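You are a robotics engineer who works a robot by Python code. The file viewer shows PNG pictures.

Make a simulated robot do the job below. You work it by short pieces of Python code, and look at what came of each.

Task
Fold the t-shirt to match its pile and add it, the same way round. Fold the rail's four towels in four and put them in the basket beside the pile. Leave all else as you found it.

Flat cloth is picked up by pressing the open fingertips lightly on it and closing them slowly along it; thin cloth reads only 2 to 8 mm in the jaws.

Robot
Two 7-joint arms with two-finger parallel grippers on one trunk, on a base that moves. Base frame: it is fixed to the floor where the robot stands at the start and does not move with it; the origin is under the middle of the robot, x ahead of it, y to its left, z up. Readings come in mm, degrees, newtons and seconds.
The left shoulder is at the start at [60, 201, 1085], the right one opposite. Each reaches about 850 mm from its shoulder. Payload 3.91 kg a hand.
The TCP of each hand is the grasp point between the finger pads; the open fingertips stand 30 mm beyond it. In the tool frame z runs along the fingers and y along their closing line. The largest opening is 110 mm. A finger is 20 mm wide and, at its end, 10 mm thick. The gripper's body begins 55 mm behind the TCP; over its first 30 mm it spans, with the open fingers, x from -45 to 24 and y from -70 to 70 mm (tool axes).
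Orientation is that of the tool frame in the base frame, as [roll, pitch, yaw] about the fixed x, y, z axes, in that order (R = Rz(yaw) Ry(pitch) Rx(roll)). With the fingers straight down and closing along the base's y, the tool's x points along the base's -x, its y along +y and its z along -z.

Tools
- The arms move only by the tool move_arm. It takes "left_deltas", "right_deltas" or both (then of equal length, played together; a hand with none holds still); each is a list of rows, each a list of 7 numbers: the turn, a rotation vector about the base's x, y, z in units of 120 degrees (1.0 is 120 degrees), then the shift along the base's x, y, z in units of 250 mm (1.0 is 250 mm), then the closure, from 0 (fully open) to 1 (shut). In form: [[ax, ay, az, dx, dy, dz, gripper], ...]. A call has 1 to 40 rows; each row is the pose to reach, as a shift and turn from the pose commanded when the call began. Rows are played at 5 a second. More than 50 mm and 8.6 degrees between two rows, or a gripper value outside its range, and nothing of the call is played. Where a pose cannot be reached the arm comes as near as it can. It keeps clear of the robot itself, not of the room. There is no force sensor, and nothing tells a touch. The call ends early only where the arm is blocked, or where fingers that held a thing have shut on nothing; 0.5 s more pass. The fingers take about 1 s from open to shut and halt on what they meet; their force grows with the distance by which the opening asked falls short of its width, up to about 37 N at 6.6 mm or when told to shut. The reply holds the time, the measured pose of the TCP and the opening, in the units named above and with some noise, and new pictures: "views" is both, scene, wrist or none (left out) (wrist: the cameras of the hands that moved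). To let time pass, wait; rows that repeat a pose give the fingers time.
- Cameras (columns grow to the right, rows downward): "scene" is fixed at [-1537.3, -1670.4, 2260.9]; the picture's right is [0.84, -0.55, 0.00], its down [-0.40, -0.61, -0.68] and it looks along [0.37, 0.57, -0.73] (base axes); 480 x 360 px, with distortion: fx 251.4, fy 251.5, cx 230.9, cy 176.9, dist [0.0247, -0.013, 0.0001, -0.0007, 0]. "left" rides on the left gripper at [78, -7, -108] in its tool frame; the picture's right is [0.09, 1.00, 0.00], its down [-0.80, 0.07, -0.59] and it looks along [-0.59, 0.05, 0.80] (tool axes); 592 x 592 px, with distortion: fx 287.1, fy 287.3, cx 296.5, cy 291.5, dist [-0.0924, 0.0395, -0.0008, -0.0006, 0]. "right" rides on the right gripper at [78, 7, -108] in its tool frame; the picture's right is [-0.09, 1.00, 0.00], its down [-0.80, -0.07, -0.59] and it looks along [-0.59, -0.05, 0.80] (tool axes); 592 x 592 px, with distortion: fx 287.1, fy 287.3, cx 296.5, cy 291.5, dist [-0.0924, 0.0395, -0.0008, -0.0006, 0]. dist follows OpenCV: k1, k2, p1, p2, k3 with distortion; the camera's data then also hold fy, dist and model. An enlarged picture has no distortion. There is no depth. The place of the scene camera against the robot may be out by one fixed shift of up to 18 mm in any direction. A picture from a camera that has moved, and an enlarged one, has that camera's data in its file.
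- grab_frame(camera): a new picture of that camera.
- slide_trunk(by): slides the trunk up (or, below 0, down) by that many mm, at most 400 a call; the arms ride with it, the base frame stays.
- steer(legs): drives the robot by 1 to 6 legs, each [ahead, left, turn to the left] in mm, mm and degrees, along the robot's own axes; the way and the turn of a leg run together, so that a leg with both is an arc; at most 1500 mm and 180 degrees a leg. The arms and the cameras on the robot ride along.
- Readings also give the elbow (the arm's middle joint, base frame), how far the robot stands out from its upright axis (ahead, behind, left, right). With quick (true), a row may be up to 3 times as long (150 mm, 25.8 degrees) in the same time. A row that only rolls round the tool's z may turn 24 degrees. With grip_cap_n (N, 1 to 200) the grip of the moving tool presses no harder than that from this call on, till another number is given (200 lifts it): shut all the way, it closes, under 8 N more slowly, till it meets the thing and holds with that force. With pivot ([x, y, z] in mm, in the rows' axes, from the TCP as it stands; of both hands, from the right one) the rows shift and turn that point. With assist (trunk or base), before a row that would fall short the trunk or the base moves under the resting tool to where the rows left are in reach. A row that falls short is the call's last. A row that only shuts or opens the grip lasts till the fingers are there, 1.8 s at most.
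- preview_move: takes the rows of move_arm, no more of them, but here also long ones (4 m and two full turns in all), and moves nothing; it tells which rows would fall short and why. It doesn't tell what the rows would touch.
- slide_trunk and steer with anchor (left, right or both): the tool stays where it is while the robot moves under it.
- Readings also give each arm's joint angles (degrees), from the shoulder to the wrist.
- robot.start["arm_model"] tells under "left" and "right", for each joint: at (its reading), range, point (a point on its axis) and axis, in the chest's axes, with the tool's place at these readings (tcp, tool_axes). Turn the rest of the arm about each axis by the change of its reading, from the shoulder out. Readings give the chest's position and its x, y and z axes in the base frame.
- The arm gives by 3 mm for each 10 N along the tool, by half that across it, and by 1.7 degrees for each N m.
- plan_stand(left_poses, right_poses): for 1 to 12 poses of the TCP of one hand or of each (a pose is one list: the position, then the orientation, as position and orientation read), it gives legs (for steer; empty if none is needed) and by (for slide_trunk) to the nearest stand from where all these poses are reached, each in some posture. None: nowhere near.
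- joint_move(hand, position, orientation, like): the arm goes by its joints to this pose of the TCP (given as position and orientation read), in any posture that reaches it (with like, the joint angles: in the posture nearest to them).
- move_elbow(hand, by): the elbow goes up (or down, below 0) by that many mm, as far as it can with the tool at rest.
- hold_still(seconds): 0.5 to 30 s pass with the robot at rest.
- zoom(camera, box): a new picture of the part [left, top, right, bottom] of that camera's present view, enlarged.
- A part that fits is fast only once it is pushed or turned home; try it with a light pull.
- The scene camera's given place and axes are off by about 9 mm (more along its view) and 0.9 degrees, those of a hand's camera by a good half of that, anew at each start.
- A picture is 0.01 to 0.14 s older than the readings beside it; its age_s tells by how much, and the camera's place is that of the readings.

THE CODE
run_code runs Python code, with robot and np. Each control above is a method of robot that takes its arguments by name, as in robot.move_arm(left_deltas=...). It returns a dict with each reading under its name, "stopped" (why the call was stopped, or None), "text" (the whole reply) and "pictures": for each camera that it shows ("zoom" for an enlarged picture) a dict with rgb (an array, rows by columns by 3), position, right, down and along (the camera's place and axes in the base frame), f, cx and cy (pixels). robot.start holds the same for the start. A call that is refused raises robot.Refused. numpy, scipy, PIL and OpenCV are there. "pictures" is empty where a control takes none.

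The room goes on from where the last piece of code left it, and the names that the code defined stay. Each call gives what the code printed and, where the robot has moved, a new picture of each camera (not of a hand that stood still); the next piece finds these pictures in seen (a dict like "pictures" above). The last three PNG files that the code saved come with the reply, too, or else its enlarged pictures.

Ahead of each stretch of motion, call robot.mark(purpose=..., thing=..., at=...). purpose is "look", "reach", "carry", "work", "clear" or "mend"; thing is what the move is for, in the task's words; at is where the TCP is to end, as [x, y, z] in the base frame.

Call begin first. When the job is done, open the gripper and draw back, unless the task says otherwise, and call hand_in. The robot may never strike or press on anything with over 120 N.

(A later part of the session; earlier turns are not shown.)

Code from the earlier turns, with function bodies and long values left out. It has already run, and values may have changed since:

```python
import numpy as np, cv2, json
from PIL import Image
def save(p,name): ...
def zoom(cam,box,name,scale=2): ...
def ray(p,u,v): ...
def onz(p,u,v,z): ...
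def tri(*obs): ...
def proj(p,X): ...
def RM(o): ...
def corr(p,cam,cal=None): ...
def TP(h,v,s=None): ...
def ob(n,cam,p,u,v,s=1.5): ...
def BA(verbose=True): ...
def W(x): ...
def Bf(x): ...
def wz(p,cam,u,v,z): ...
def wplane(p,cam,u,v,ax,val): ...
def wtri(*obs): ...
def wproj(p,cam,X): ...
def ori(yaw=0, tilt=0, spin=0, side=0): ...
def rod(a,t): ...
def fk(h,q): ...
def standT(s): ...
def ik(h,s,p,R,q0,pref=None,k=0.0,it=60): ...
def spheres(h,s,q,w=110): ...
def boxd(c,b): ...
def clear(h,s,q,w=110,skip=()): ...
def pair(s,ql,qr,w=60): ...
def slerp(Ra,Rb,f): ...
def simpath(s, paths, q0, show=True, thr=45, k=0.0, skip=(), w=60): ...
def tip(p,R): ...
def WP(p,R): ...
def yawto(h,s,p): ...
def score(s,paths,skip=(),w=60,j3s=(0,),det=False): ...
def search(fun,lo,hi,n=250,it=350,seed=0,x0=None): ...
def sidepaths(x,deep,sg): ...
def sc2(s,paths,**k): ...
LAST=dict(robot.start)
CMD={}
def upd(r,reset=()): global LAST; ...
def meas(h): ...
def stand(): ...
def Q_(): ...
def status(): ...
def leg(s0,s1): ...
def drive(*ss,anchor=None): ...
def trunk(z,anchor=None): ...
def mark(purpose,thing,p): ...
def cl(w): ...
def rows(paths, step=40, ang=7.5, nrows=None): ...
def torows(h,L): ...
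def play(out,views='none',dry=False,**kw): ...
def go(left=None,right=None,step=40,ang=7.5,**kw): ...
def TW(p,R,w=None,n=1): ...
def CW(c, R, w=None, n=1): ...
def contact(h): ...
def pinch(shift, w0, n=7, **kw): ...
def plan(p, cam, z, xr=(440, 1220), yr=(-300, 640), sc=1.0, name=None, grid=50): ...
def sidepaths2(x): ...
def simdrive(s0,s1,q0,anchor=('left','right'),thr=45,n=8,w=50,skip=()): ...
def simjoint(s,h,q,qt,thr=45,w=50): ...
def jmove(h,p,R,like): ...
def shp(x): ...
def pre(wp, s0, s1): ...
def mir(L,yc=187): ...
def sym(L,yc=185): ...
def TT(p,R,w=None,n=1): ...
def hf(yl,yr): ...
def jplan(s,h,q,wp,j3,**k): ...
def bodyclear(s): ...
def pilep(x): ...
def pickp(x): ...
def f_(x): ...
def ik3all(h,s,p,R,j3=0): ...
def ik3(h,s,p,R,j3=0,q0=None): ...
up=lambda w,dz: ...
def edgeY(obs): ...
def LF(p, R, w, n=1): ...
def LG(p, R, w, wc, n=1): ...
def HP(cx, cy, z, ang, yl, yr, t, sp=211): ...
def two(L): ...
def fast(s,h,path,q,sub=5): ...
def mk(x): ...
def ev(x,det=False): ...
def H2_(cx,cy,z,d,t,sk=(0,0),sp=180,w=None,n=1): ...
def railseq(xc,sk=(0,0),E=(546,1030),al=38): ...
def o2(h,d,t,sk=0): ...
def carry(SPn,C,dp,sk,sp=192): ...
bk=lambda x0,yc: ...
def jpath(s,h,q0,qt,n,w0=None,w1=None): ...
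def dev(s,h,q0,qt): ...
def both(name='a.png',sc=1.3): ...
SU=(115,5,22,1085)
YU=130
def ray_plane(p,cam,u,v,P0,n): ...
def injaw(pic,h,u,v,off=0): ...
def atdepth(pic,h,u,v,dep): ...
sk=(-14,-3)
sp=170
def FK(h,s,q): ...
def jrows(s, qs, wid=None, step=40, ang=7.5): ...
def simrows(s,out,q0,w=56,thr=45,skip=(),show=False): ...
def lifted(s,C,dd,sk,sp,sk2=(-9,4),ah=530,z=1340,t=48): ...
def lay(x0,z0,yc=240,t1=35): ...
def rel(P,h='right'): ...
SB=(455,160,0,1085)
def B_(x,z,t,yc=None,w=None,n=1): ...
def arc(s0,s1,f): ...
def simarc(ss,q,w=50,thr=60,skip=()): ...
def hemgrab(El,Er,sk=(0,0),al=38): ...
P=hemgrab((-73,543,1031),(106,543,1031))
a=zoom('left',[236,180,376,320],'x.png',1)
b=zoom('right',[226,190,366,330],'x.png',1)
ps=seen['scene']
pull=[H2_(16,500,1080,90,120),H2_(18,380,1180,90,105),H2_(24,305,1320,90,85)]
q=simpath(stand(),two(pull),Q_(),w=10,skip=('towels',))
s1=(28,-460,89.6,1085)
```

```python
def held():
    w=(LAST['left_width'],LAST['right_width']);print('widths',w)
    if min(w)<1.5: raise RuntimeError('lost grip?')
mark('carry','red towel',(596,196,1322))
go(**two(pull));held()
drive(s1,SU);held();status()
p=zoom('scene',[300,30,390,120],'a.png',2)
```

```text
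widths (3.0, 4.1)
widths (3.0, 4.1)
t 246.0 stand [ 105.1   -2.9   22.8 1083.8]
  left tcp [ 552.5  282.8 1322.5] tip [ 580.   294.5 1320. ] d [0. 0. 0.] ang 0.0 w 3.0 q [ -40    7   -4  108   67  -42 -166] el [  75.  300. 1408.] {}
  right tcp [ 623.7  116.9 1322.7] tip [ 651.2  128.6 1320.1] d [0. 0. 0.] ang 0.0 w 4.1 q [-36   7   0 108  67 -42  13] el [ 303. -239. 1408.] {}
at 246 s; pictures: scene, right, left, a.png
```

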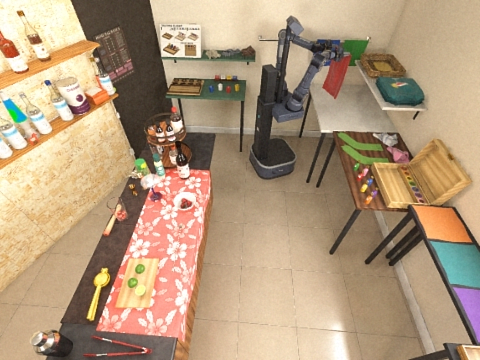

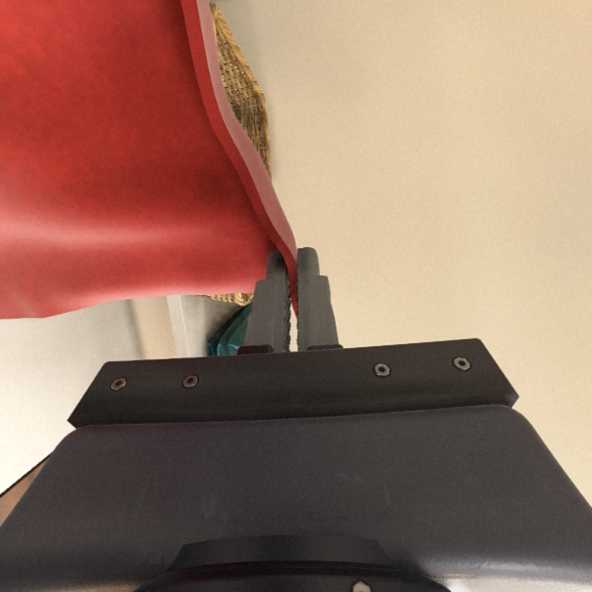

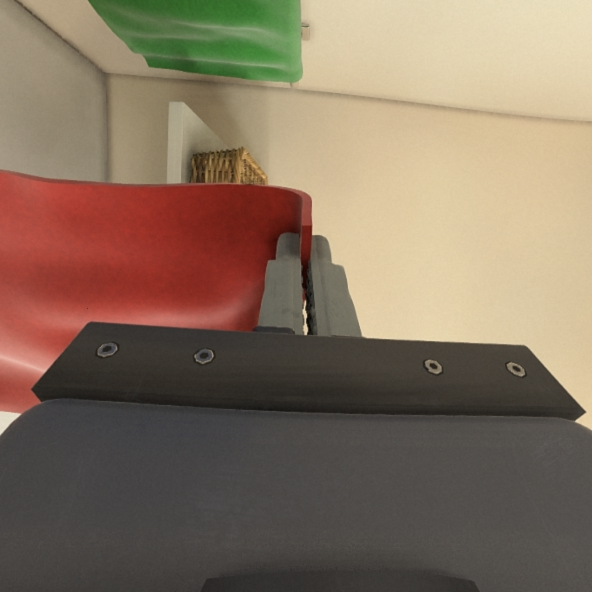

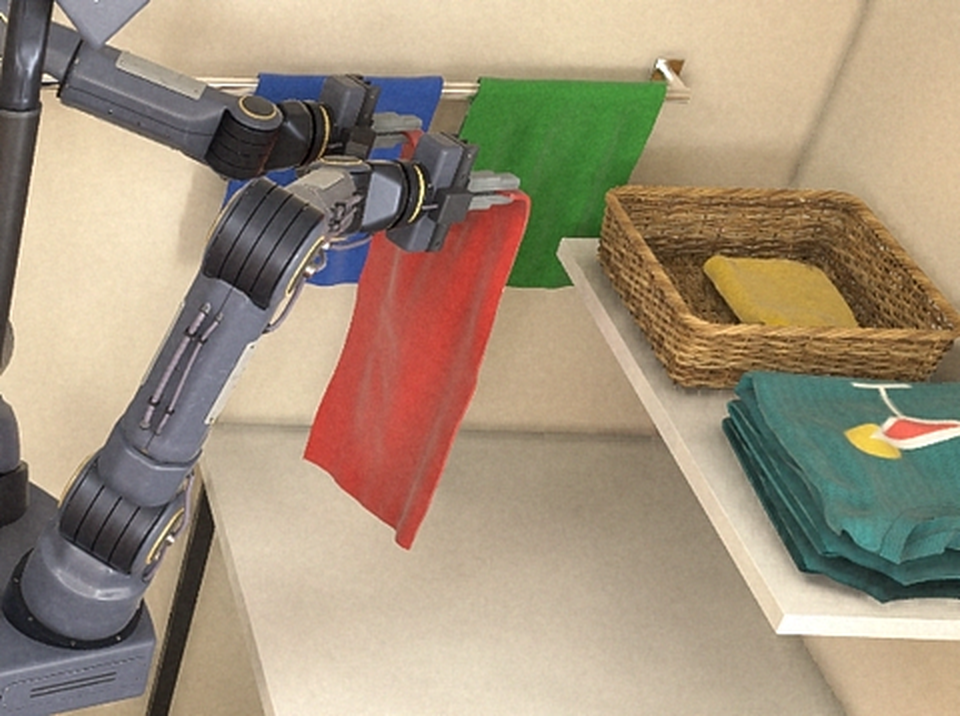

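```python
uf=[H2_(555,YU,1240,0,90,sp=186),H2_(562,YU,1215,0,90,sp=188),H2_(680,YU,1090,0,88,sp=190),H2_(812,YU,958,0,80,sp=190),H2_(700,YU,885,0,66,sp=190)]
q=simpath(stand(),two(uf),Q_(),w=10)
mark('work','red towel',(uf[-1][0][0]+uf[-1][1][0])/2)
r=go(**two(uf),step=30,views='wrist');held()
p=zoom('scene',[312,88,362,126],'a.png',2)
```

```text
0 l [ 525  223 1240] q [ -32    6   -4  128   12  -37 -117] el [  70  307 1406]  {} 
0 r [ 525   37 1240] q [-46   9   6 131  72 -86  33] el [ 301 -223 1411]  {} (25, 'flange', 'cam')
1 l [ 532  224 1215] q [ -31   10   -4  129    7  -42 -113] el [  95  305 1407]  {} 
1 r [ 532   36 1215] q [-45  12   5 134  69 -87  39] el [ 309 -205 1412]  {} (33, 'flange', 'cam')
2 l [ 650  225 1091] q [ -23   42   -5  112   -2  -54 -104] el [ 272  288 1350]  {} 
2 r [ 650   35 1091] q [-27  36  -7 127  44 -80  63] el [ 402 -107 1373]  {} (35, 'flange', 'cam')
3 l [782 225 963] q [ -19   69   -5   78   -3  -40 -102] el [ 378  268 1232]  {} 
3 r [782  35 963] q [-12  56 -11 103  33 -65  68] el [ 495  -69 1280]  {} (36, 'flange', 'cam')
4 l [673 225 897] q [ -20   63   -7  100    0  -43 -104] el [ 360  276 1262]  {} 
4 r [673  35 897] q [-14  58  -6 118  40 -68  72] el [ 489  -54 1280]  {} (36, 'flange', 'cam')
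widths (3.0, 4.1)
at 252 s; pictures: scene, right, left, a.png
```

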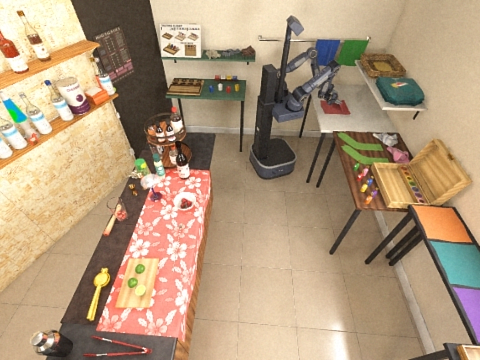

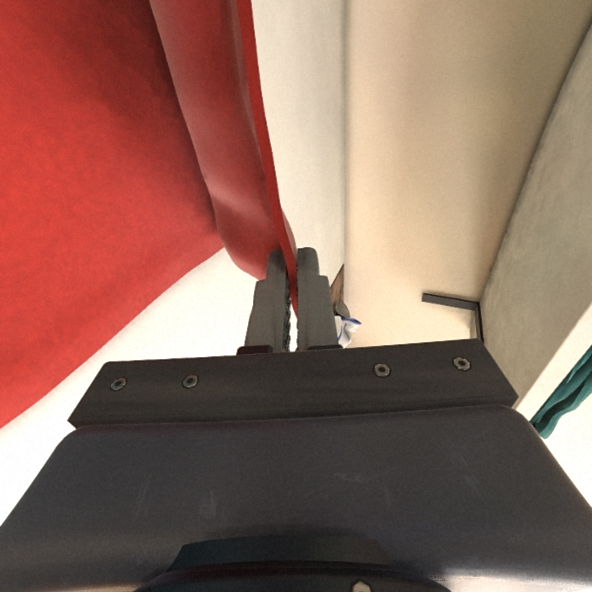

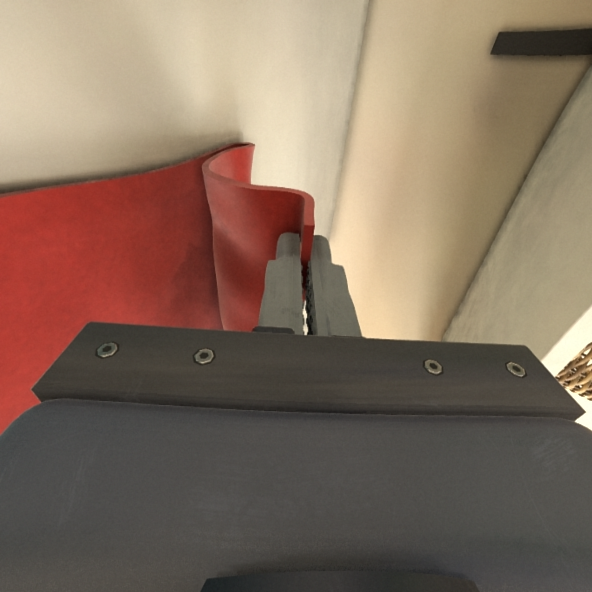

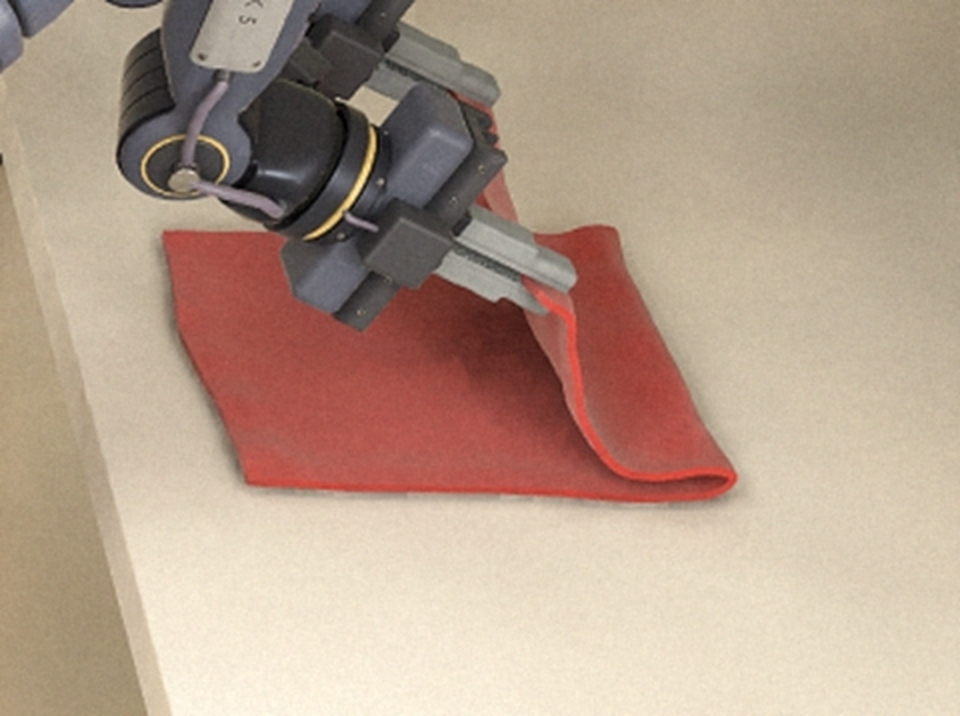

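```python
print('lower L',wz(p,'scene',163,232,785),'lower R',wz(p,'scene',246,484,785),'mid',wz(p,'scene',182,335,785),'fold R',wz(p,'scene',735,483,790),'fold L',wz(p,'scene',615,228,795))
pr=seen['right'];pl=seen['left']
print('right edge',wz(pr,'right',0,428,784),wz(pr,'right',222,250,784),'left edge',wz(pl,'left',0,195,784),wz(pl,'left',200,156,784))
a=zoom('left',[236,180,376,320],'x.png',1);b=zoom('right',[226,190,366,330],'x.png',1);Image.fromarray(np.hstack([a['rgb'],b['rgb']])).save('x.png')
p2=zoom('scene',[325,90,350,115],'a.png',2)
```

```text
lower L [555.9 250.4 785. ] lower R [560.3  -2.2 785. ] mid [549.6 142.7 785. ] fold R [816.9   7.7 790. ] fold L [806.1 253.5 795. ]
right edge [576.4   2.3 784. ] [758.6  -0.2 784. ] left edge [630.  255.2 784. ] [748.8 252.4 784. ]
at 252 s; pictures: x.png, a.png
```

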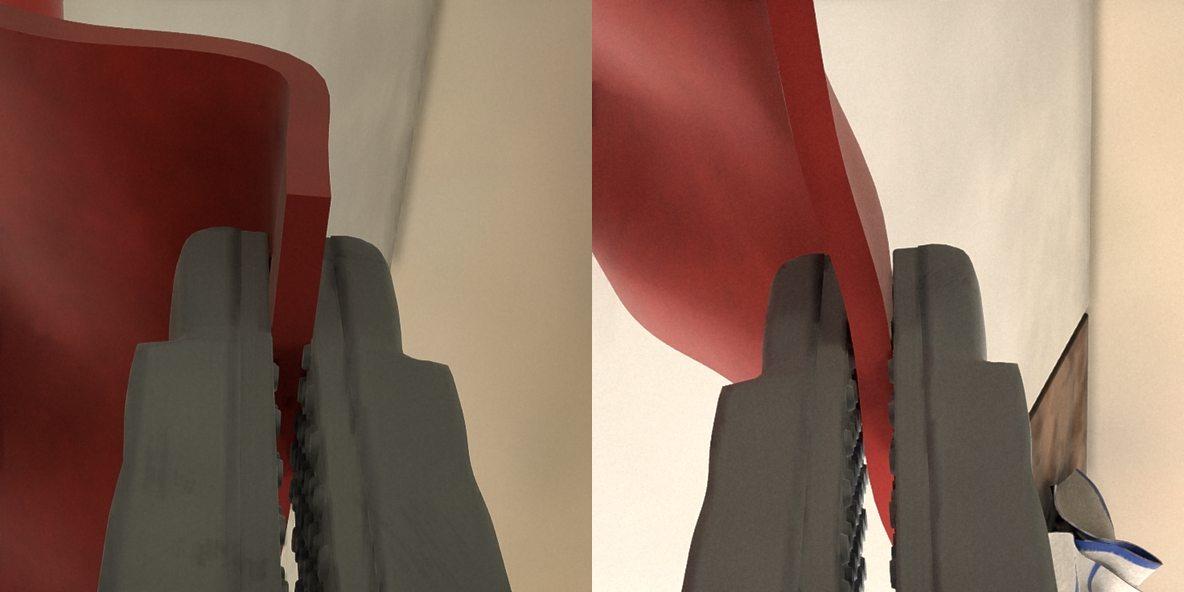

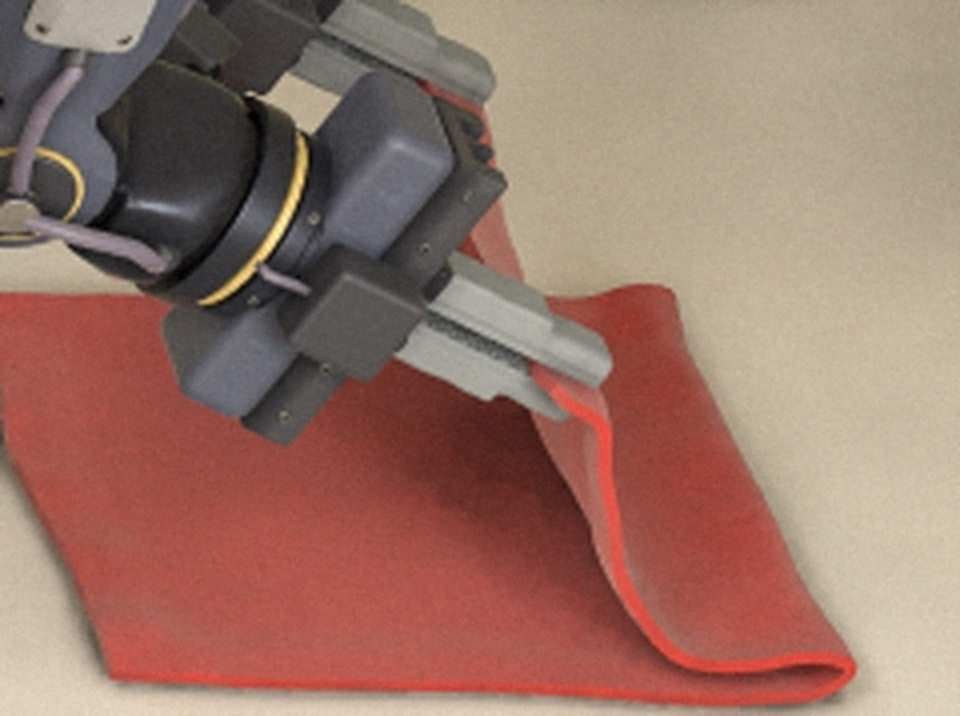

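```python
Rl=o2('left',0,55);Rr=o2('right',0,55)
def finish(Lp,Rp):
    (xl,yl),(xr,yr)=Lp,Rp
    fin={'left':[TW((xl,yl,805),Rl)],'right':[TW((xr,yr,806),Rr)]}
    rel={'left':[TW((xl-2,yl,808),Rl,24,2),TW((xl-30,yl,820),Rl,32,2),TW((xl-32,yl,860),Rl,46,1),TW((xl-25,yl,880),Rl,56)],
         'right':[TW((xr-2,yr,809),Rr,24,2),TW((xr-28,yr,821),Rr,32,2),TW((xr-24,yr-3,862),Rr,46,1),TW((700,20,900),o2('right',0,40),56)]}
    return fin,rel
fin,rel=finish((586,228),(585,30))
q=simpath(stand(),{h:fin[h]+rel[h] for h in fin},Q_(),w=30)
go(**fin,step=25);held()
p=zoom('scene',[312,88,362,126],'a.png',2)
```

```text
0 l [561 228 822] q [ -17   66   -9  116   -1  -51 -103] el [ 368  284 1246]  {'table': (19, 'body')} 
0 r [560  30 823] q [-16  69   0 127  45 -76  82] el [ 501  -12 1230]  {'table': (20, 'body')} (37, 'flange', 'cam')
1 l [559 228 825] q [ -17   65   -9  117   -1  -51 -103] el [ 366  285 1249]  {'table': (20, 'body')} 
1 r [558  30 826] q [-16  68   0 128  45 -76  82] el [ 499  -12 1233]  {'table': (21, 'body')} (44, 'flange', 'cam')
2 l [531 228 837] q [ -17   63  -10  123   -2  -55 -104] el [ 357  288 1261]  {'table': (26, 'body')} 
2 r [532  30 838] q [-19  68   3 132  49 -79  84] el [ 490   -3 1239]  {'table': (27, 'body'), 'self': (30, 'wrist')} (44, 'flange', 'cam')
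3 l [529 228 877] q [ -20   55  -10  126    0  -50 -104] el [ 329  287 1300]  {} 
3 r [536  27 879] q [-20  59   5 135  53 -76  79] el [ 475  -32 1284]  {'self': (34, 'wrist')} 
4 l [536 228 897] q [ -21   51  -10  126    1  -46 -105] el [ 314  285 1317]  {} 
4 r [681  20 923] q [ -9  41  -3 112  73 -35  33] el [ 459 -131 1338]  {} 
widths (3.0, 4.1)
at 254 s; pictures: scene, right, left, a.png
```

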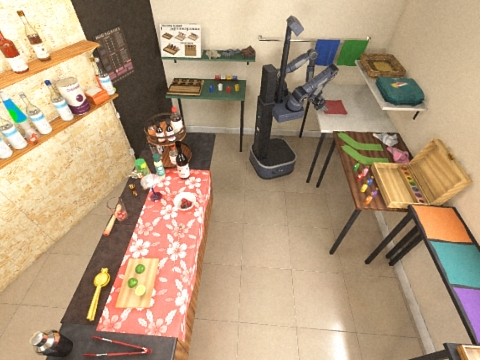

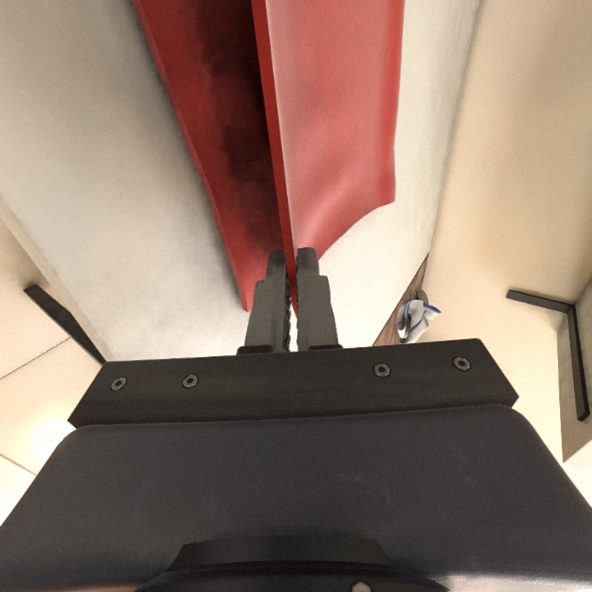

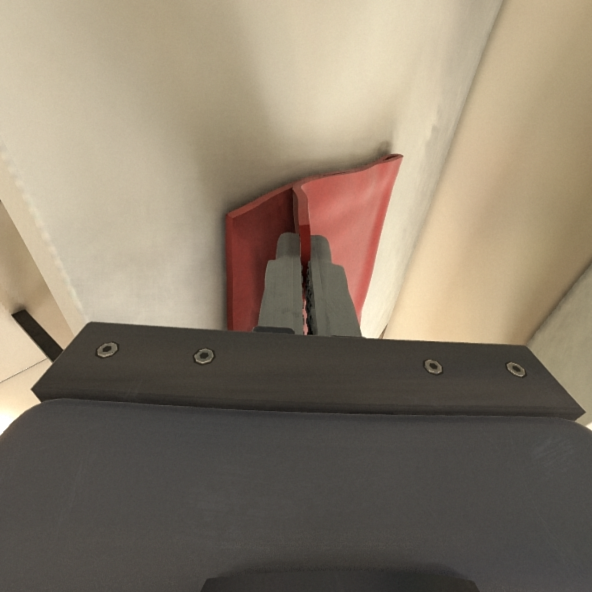

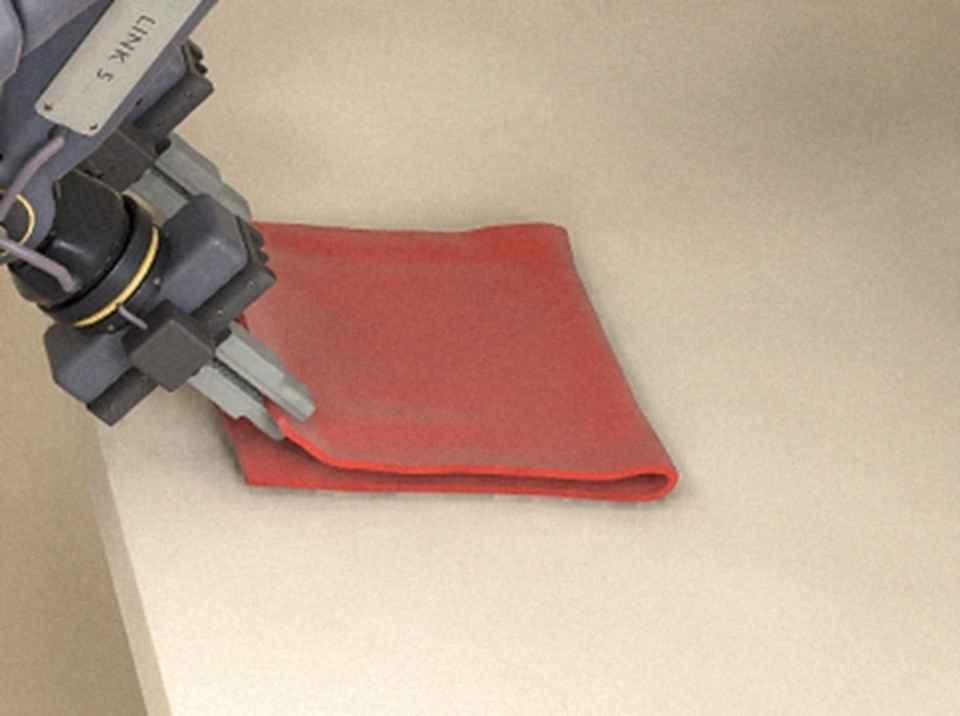

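```python
fin,rel=finish((586,226),(585,26))
mark('clear','red towel',rel['left'][-1][0])
go(**rel)
C=(670,127);a,b=H2_(*C,860,90,0,sk,sp,w=56)
mark('reach','red towel',b[0])
qr,qq=jplan(stand(),'right',Q_(),b,0);ql,q2=jplan(stand(),'left',qq,a,-15)
p=zoom('scene',[312,88,362,126],'a.png',2)
```

```text
joint right [ -7  67   0  52 -24  63  41] {} (67, 'body', 'cam') min tip z 860
joint left [-42  58 -15  92 -13  29  20] {} (37, 'body', 'cam') min tip z 846
at 257 s; pictures: scene, right, left, a.png
```

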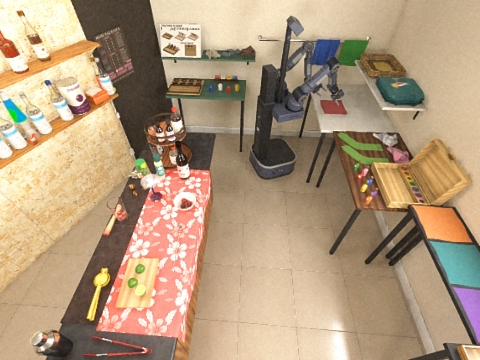

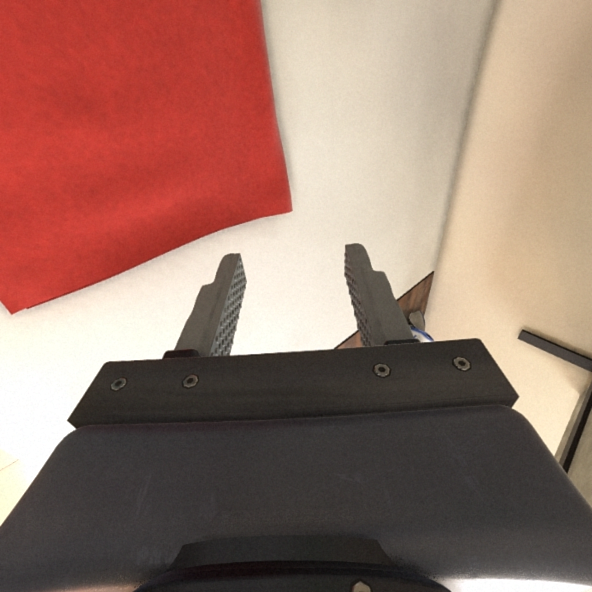

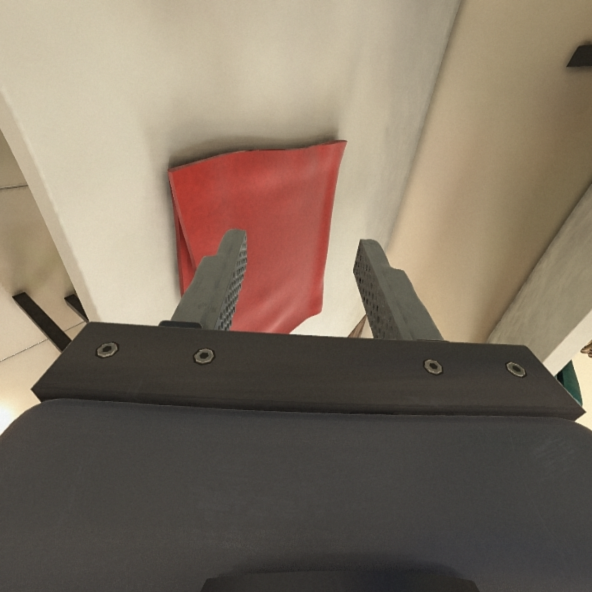

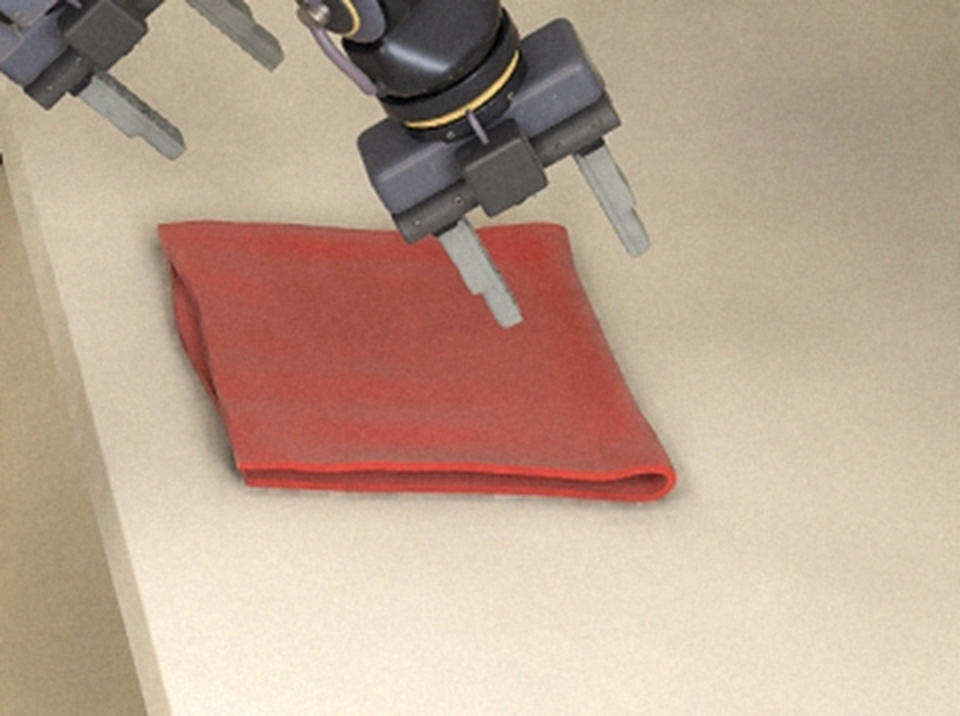

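```python
pr=seen['right'];pl=seen['left']
def midline(A,B,Cc,D):
    m0=(A+B)/2;m1=(Cc+D)/2;u=(m1-m0)/np.linalg.norm(m1-m0);dd=90+np.degrees(np.arctan2(u[1],u[0]));C=(m0+m1)/2+u*2
    print('corners',A.round(),B.round(),Cc.round(),D.round(),'len %.0f'%np.linalg.norm(m1-m0),'C',C.round(1),'dd %.1f'%dd);return C,dd
C,dd=midline(wz(pr,'right',12,313,786),wz(pl,'left',168,172,790),wz(pr,'right',291,210,793),wz(pl,'left',347,141,795))
a,b=H2_(C[0],C[1],860,dd,0,sk,sp,w=56)
qr,qq=jplan(stand(),'right',Q_(),b,0);jmove('right',b[0],b[1],qr)
mark('reach','red towel',a[0])
ql,qq=jplan(stand(),'left',Q_(),a,-15);jmove('left',a[0],a[1],ql)
status();pl,pr=both()
```

```text
corners [557.   5. 786.] [550. 251. 790.] [784.   1. 793.] [776. 254. 795.] len 227 C [668.5 127.9 791.1] dd 89.9
joint right [ -7  67   0  52 -24  63  41] {} (67, 'body', 'cam') min tip z 860
joint left [-42  58 -15  92 -13  29  20] {} (36, 'body', 'cam') min tip z 846
t 263.1 stand [ 105.1   -2.9   22.8 1083.6]
  left tcp [576.5 127.7 889.6] tip [583.7 127.7 860.5] d [0. 0. 0.] ang 0.0 w 57.0 q [-42  57 -15  92 -13  29  20] el [ 321.  180. 1321.] {}
  right tcp [752.1 127.4 889.2] tip [753.6 127.3 859.2] d [ 0.1 -0.  -0.2] ang 0.1 w 56.2 q [ -8  66   0  53 -24  63  41] el [ 522.  -57. 1226.] {}
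at 263 s; pictures: scene, right, left, a.png
```

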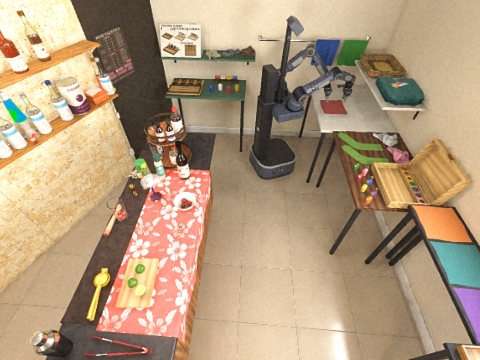

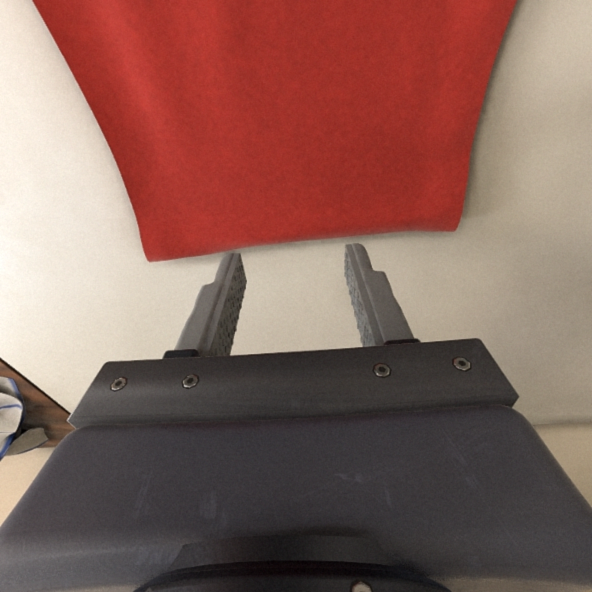

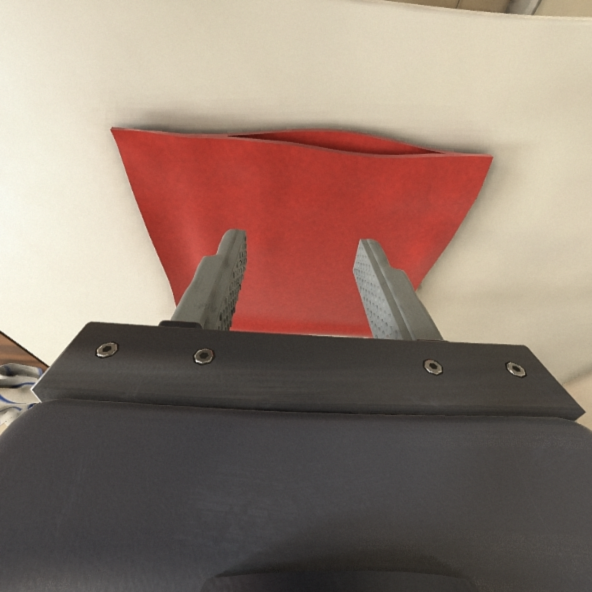

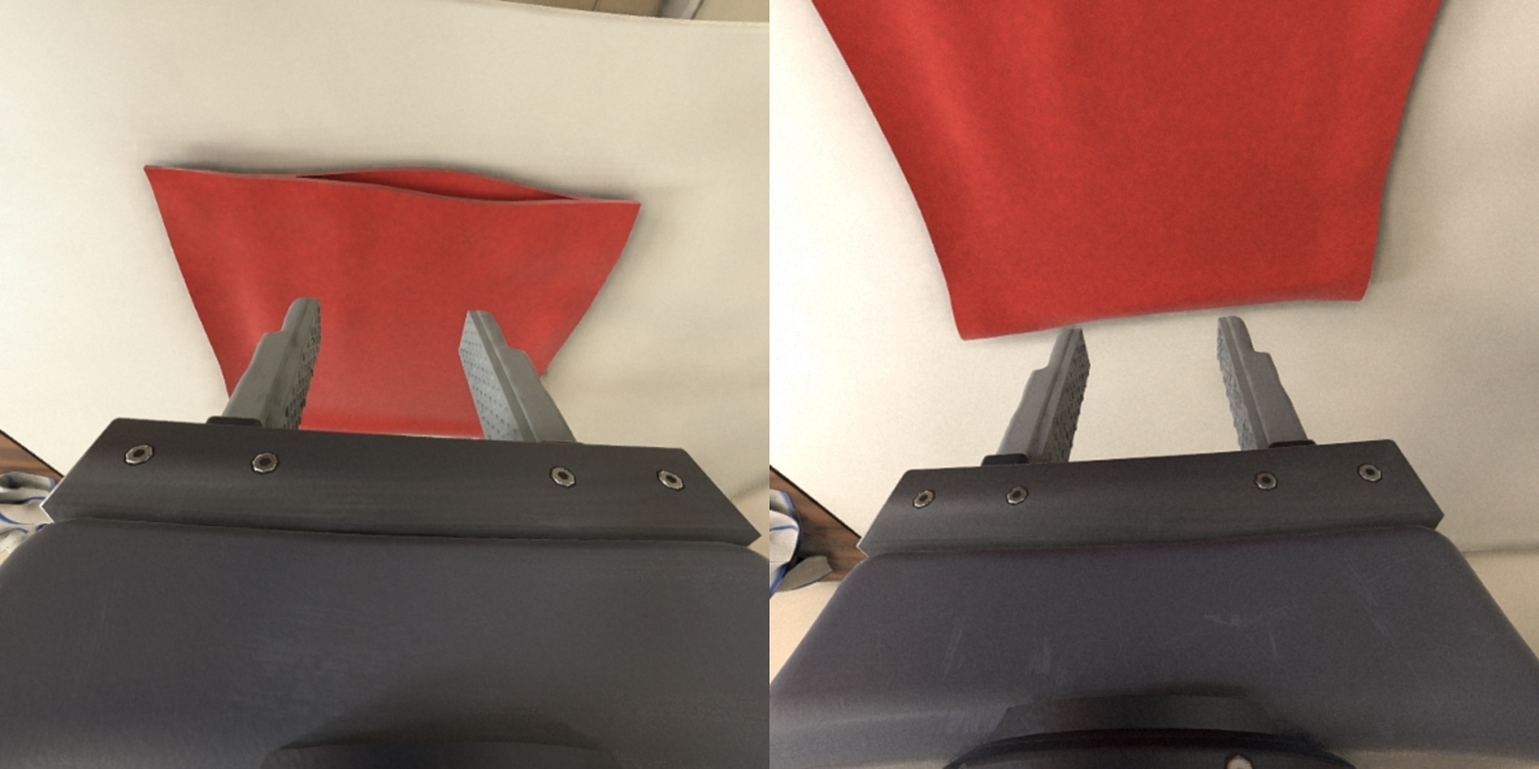

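```python
C,dd=midline(wz(pl,'left',111,128,790),wz(pl,'left',493,157,790),wz(pr,'right',148,261,793),wz(pr,'right',455,231,793))
def midpinch(C,dd,name):
    L=[H2_(C[0],C[1],800,dd,0,sk,sp,w=56),H2_(C[0],C[1],783.5,dd,0,sk,sp,w=56,n=2)]
    L[1]=((L[1][0][0]+[0,0,1.5],)+L[1][0][1:],L[1][1])
    mark('reach',name,L[1][0][0]);go(**two(L))
    lag=[(meas(h)[0]-CMD[h][0])[2] for h in ('left','right')];print('lag',np.round(lag,1))
    if min(lag)<1.8 or max(lag)>6: raise RuntimeError('press off')
    mark('work',name,CMD['left'][0])
    pinch({'left':(0,0,0),'right':(0,0,0)},56,n=6,views='wrist');status()
midpinch(C,dd,'red towel')
p=zoom('scene',[312,88,362,126],'b.png',2)
```

```text
corners [556.   8. 790.] [552. 249. 790.] [784.   0. 793.] [779. 254. 793.] len 227 C [669.7 127.7 791.5] dd 89.6
lag [2.9 2.6]
t 268.8 stand [ 105.1   -2.9   22.8 1083.7]
  left tcp [578.6 127.6 817.2] tip [585.9 127.4 788.1] d [ 1.1 -0.7  3.1] ang 0.2 w 11.1 q [-40  67 -16  91 -13  20  20] el [ 357.  168. 1276.] {}
  right tcp [753.4 127.  816.1] tip [755.  127.2 786.1] d [ 0.2 -0.2  2.6] ang 0.4 w 9.6 q [ -5  74  -1  51 -24  56  42] el [ 536.  -46. 1184.] {}
at 269 s; pictures: scene, right, left, b.png
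```

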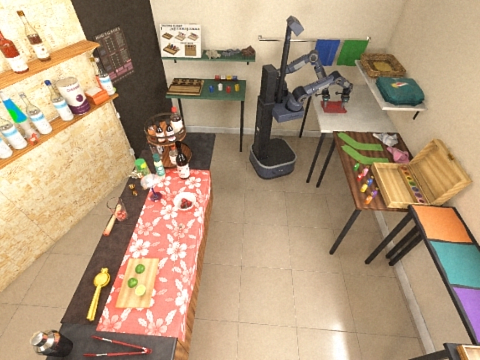

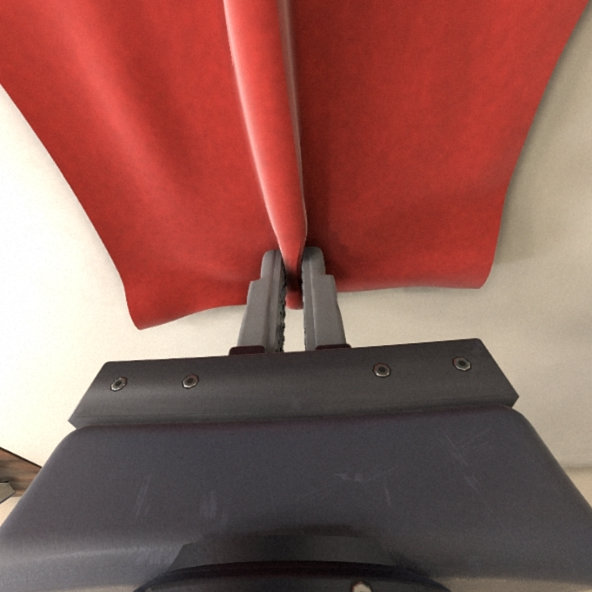

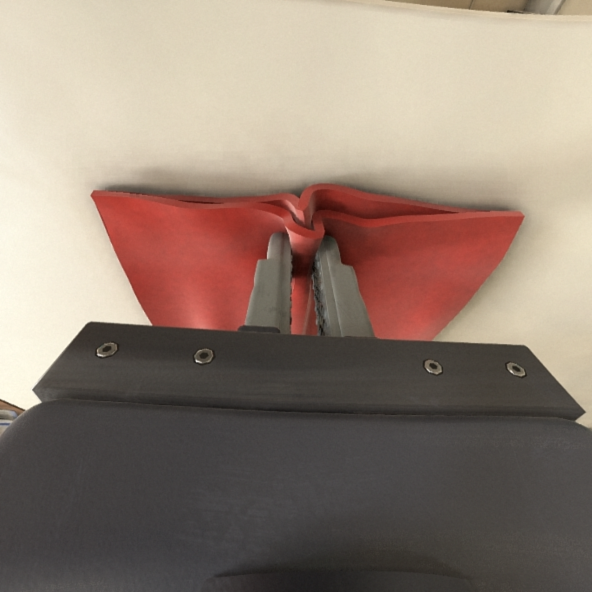

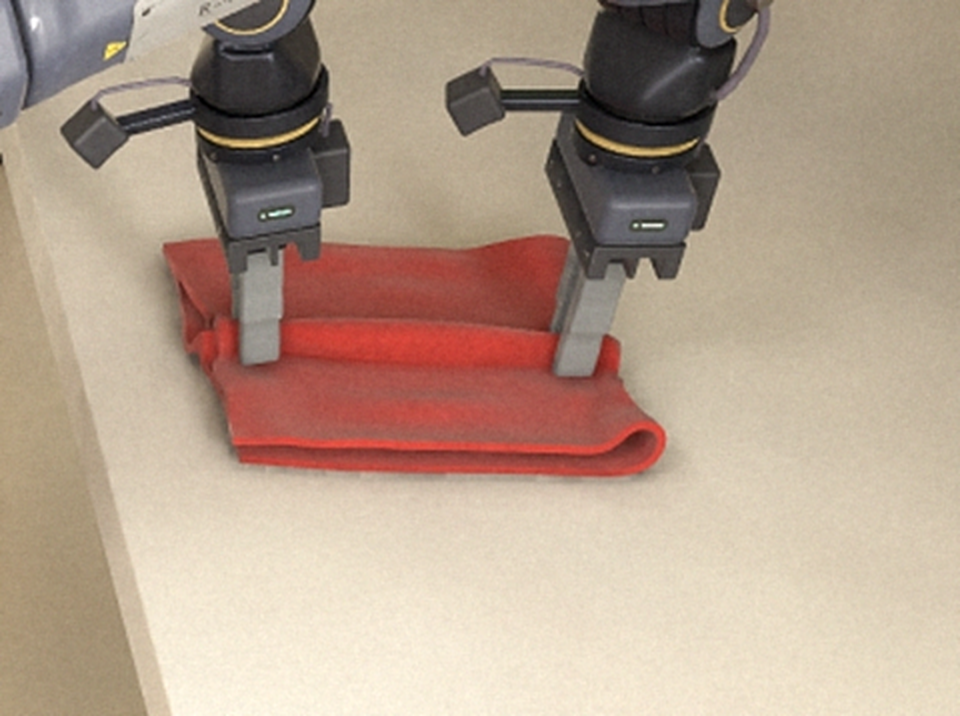

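```python
s=stand();L=lifted(s,C,dd,sk,sp)
q1=simpath(s,two(L),Q_(),w=12);simarc([s,SB],q1,w=12,thr=40)
mark('work','red towel',L[-1][0][0])
go(**two(L),step=35,ang=6.5);held()
mark('carry','red towel',(961,210,1362))
drive(SB);held();status()
p=zoom('scene',[345,35,415,95],'b.png',2)
```

```text
0 l [572 128 959] q [-44  49 -15  91 -13  38  19] el [ 287  192 1352]  {} 
0 r [748 127 960] q [-10  61   0  52 -23  70  41] el [ 508  -63 1258]  {} (35, 'body', 'cam')
1 l [ 538  238 1157] q [-41  22 -11  91 -28  58 -27] el [ 158  271 1407]  {} 
1 r [ 669  121 1158] q [-21  29  -4  75 -15  62  84] el [ 394 -151 1383]  {} (27, 'body', 'cam')
2 l [ 521  318 1360] q [-37   6  -8  77 -29  59 -67] el [  71  304 1407]  {} 
2 r [ 589  155 1360] q [-49  16  -9  71 -40  65 129] el [ 311 -181 1414]  {} (39, 'body', 'cam')
leg [377.7, 91.1, -22.8] mid [ 272.   96.   11. 1084.] {'left': {}, 'right': {}} (54, 'chest-table', '', 0)
widths (8.1, 7.8)
widths (8.1, 7.8)
t 275.8 stand [ 453.2  155.8   -0.7 1083.7]
  left tcp [ 961.5  285.4 1361.8] tip [ 983.5  280.2 1342.1] d [0. 0. 0.] ang 0.0 w 8.1 q [-36   6  -6  77 -29  59 -67] el [ 543.  454. 1407.] {}
  right tcp [ 958.1  111.  1362.4] tip [ 980.6  112.9 1342.6] d [0. 0. 0.] ang 0.0 w 7.8 q [-50  16  -8  71 -40  65 130] el [ 569.  -90. 1414.] {}
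at 276 s; pictures: scene, right, left, b.png
```

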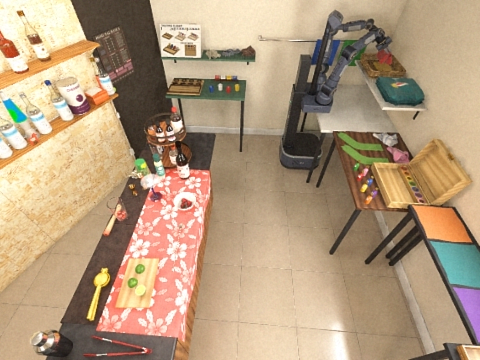

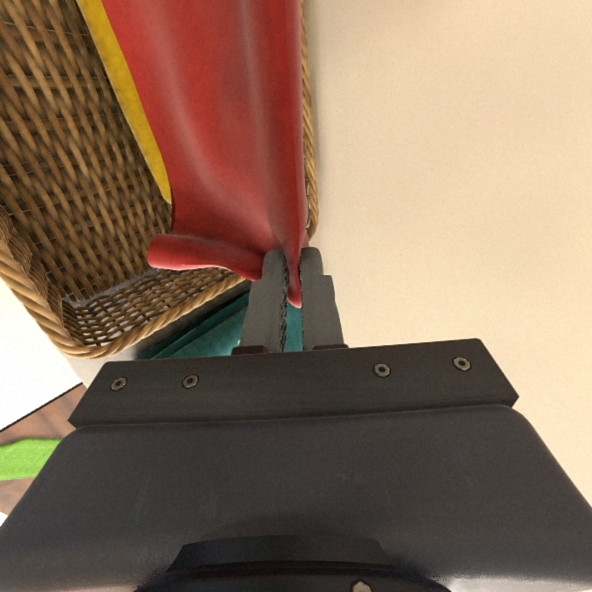

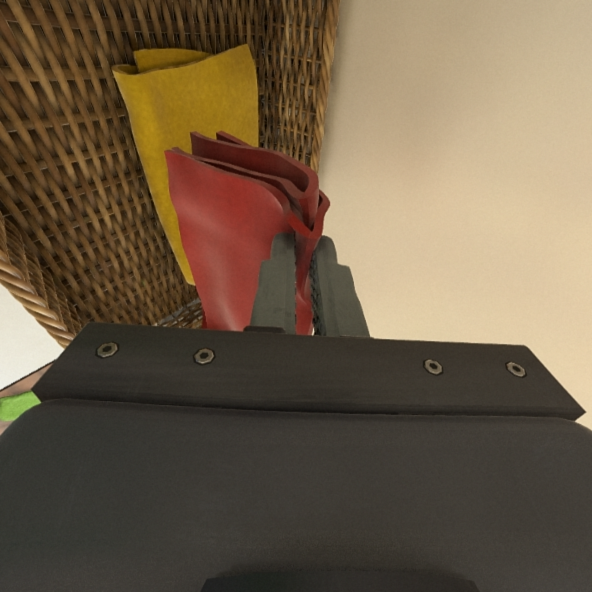

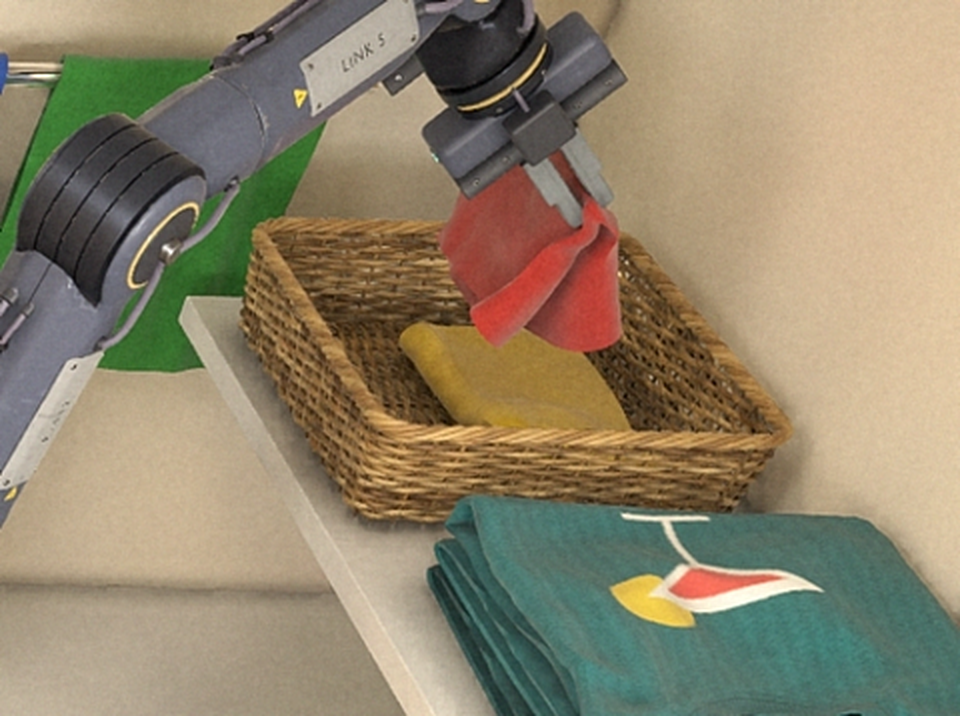

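```python
pr=seen['right'];pl=seen['left']
ims=[plan(pp,c,z,(840,1220),(20,460),1.3) for z,pp,c in ((1155,pl,'left'),(1203,pr,'right'))]
Image.fromarray(np.hstack(ims)).save('a.png')
YB=202
near=[B_(1030,1300,58),B_(1036,1252,60),B_(992,1246,50),B_(956,1226,38),B_(933,1198,24),B_(923,1166,14)]
outn=[B_(933,1173,14,w=34,n=3),B_(932,1205,16,w=40,n=2),B_(940,1290,30,w=46)]
q2=simpath(stand(),two(near),Q_(),w=10);q3=simpath(stand(),two(outn),q2,w=38)
```

```text
0 l [1005  292 1316] q [-33   7 -10  88 -37  37 -61] el [ 549  451 1407]  {} 
0 r [1005  115 1316] q [-48  18 -12  82 -51  45 140] el [ 579  -83 1413]  {} 
1 l [1010  292 1267] q [-33   7 -13  97 -45  26 -53] el [ 552  449 1407]  {'bfront': (34, 'body')} 
1 r [1010  115 1267] q [-49  19 -16  91 -60  36 151] el [ 581  -78 1413]  {'bfront': (34, 'body'), 'bright': (41, 'body')} 
2 l [ 969  292 1265] q [-33   4 -10  96 -35  40 -60] el [ 534  461 1405]  {'bfront': (32, 'body')} 
2 r [ 969  115 1265] q [-49  16 -12  90 -47  48 141] el [ 569  -93 1413]  {'bfront': (32, 'body'), 'bright': (42, 'body')} 
3 l [ 938  292 1249] q [-33   4  -9  94 -27  53 -64] el [ 533  461 1405]  {'bfront': (38, 'body')} 
3 r [ 938  115 1250] q [-47  15  -9  88 -36  58 134] el [ 570  -96 1413]  {'bfront': (37, 'body')} 
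4 l [ 921  292 1225] q [-31   8  -9  90 -18  65 -68] el [ 553  450 1407]  {'bfront': (23, 'fing')} 
4 r [ 921  115 1225] q [-44  19  -8  83 -25  69 128] el [ 588  -86 1411]  {'bfront': (23, 'fing')} 
5 l [ 916  292 1195] q [-29  12 -10  88 -13  71 -70] el [ 577  437 1406]  {'bfront': (10, 'fing')} 
5 r [ 916  115 1195] q [-40  23  -7  81 -19  74 125] el [ 609  -75 1406]  {'bfront': (10, 'fing'), 'bright': (36, 'body')} 
0 l [ 926  292 1202] q [-29  14 -10  85 -13  72 -71] el [ 585  433 1406]  {'bfront': (2, 'fing')} 
0 r [ 926  115 1202] q [-39  24  -7  78 -18  75 123] el [ 615  -70 1404]  {'bfront': (2, 'fing'), 'bright': (37, 'body')} 
1 l [ 924  292 1233] q [-30  12 -10  81 -14  76 -71] el [ 577  435 1407]  {'bfront': (11, 'fing')} 
1 r [ 924  115 1234] q [-41  23  -7  74 -19  79 123] el [ 609  -72 1406]  {'bfront': (11, 'fing')} 
2 l [ 925  292 1316] q [-35   7  -8  76 -21  75 -68] el [ 550  448 1407]  {'bfront': (26, 'fing')} 
2 r [ 925  115 1316] q [-47  19  -7  69 -28  78 126] el [ 583  -82 1412]  {'bfront': (26, 'fing')}
at 276 s; pictures: a.png
```

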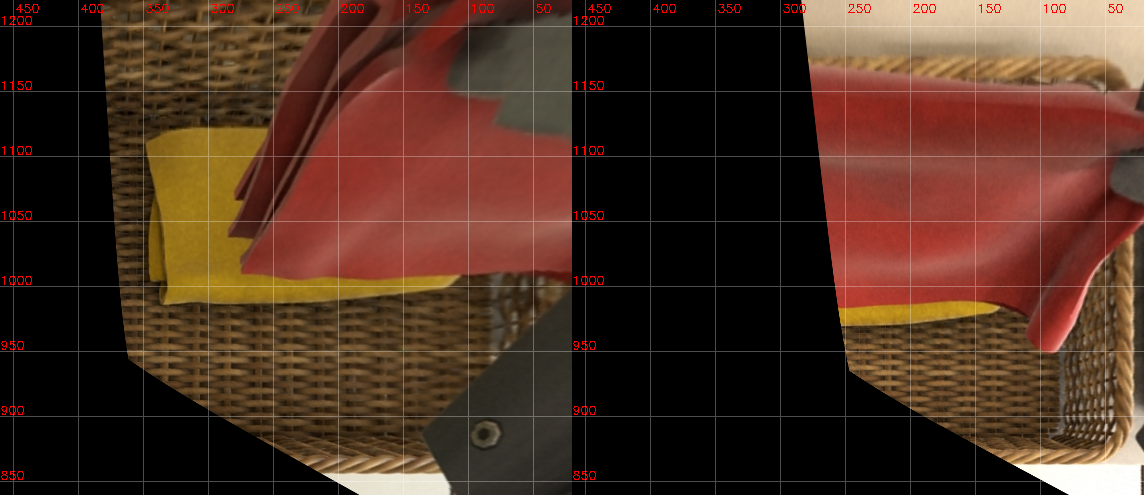

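```python
near=[B_(1045,1300,58),B_(1056,1253,60),B_(1005,1247,50),B_(965,1227,37),B_(940,1198,22),B_(929,1166,10)]
mark('carry','red towel',near[-1][0][0])
go(**two(near[:3]),step=25,ang=6,views='wrist');held()
p=zoom('scene',[355,40,415,90],'b.png',2)
```

```text
widths (7.8, 7.8)
at 278 s; pictures: scene, right, left, b.png
```

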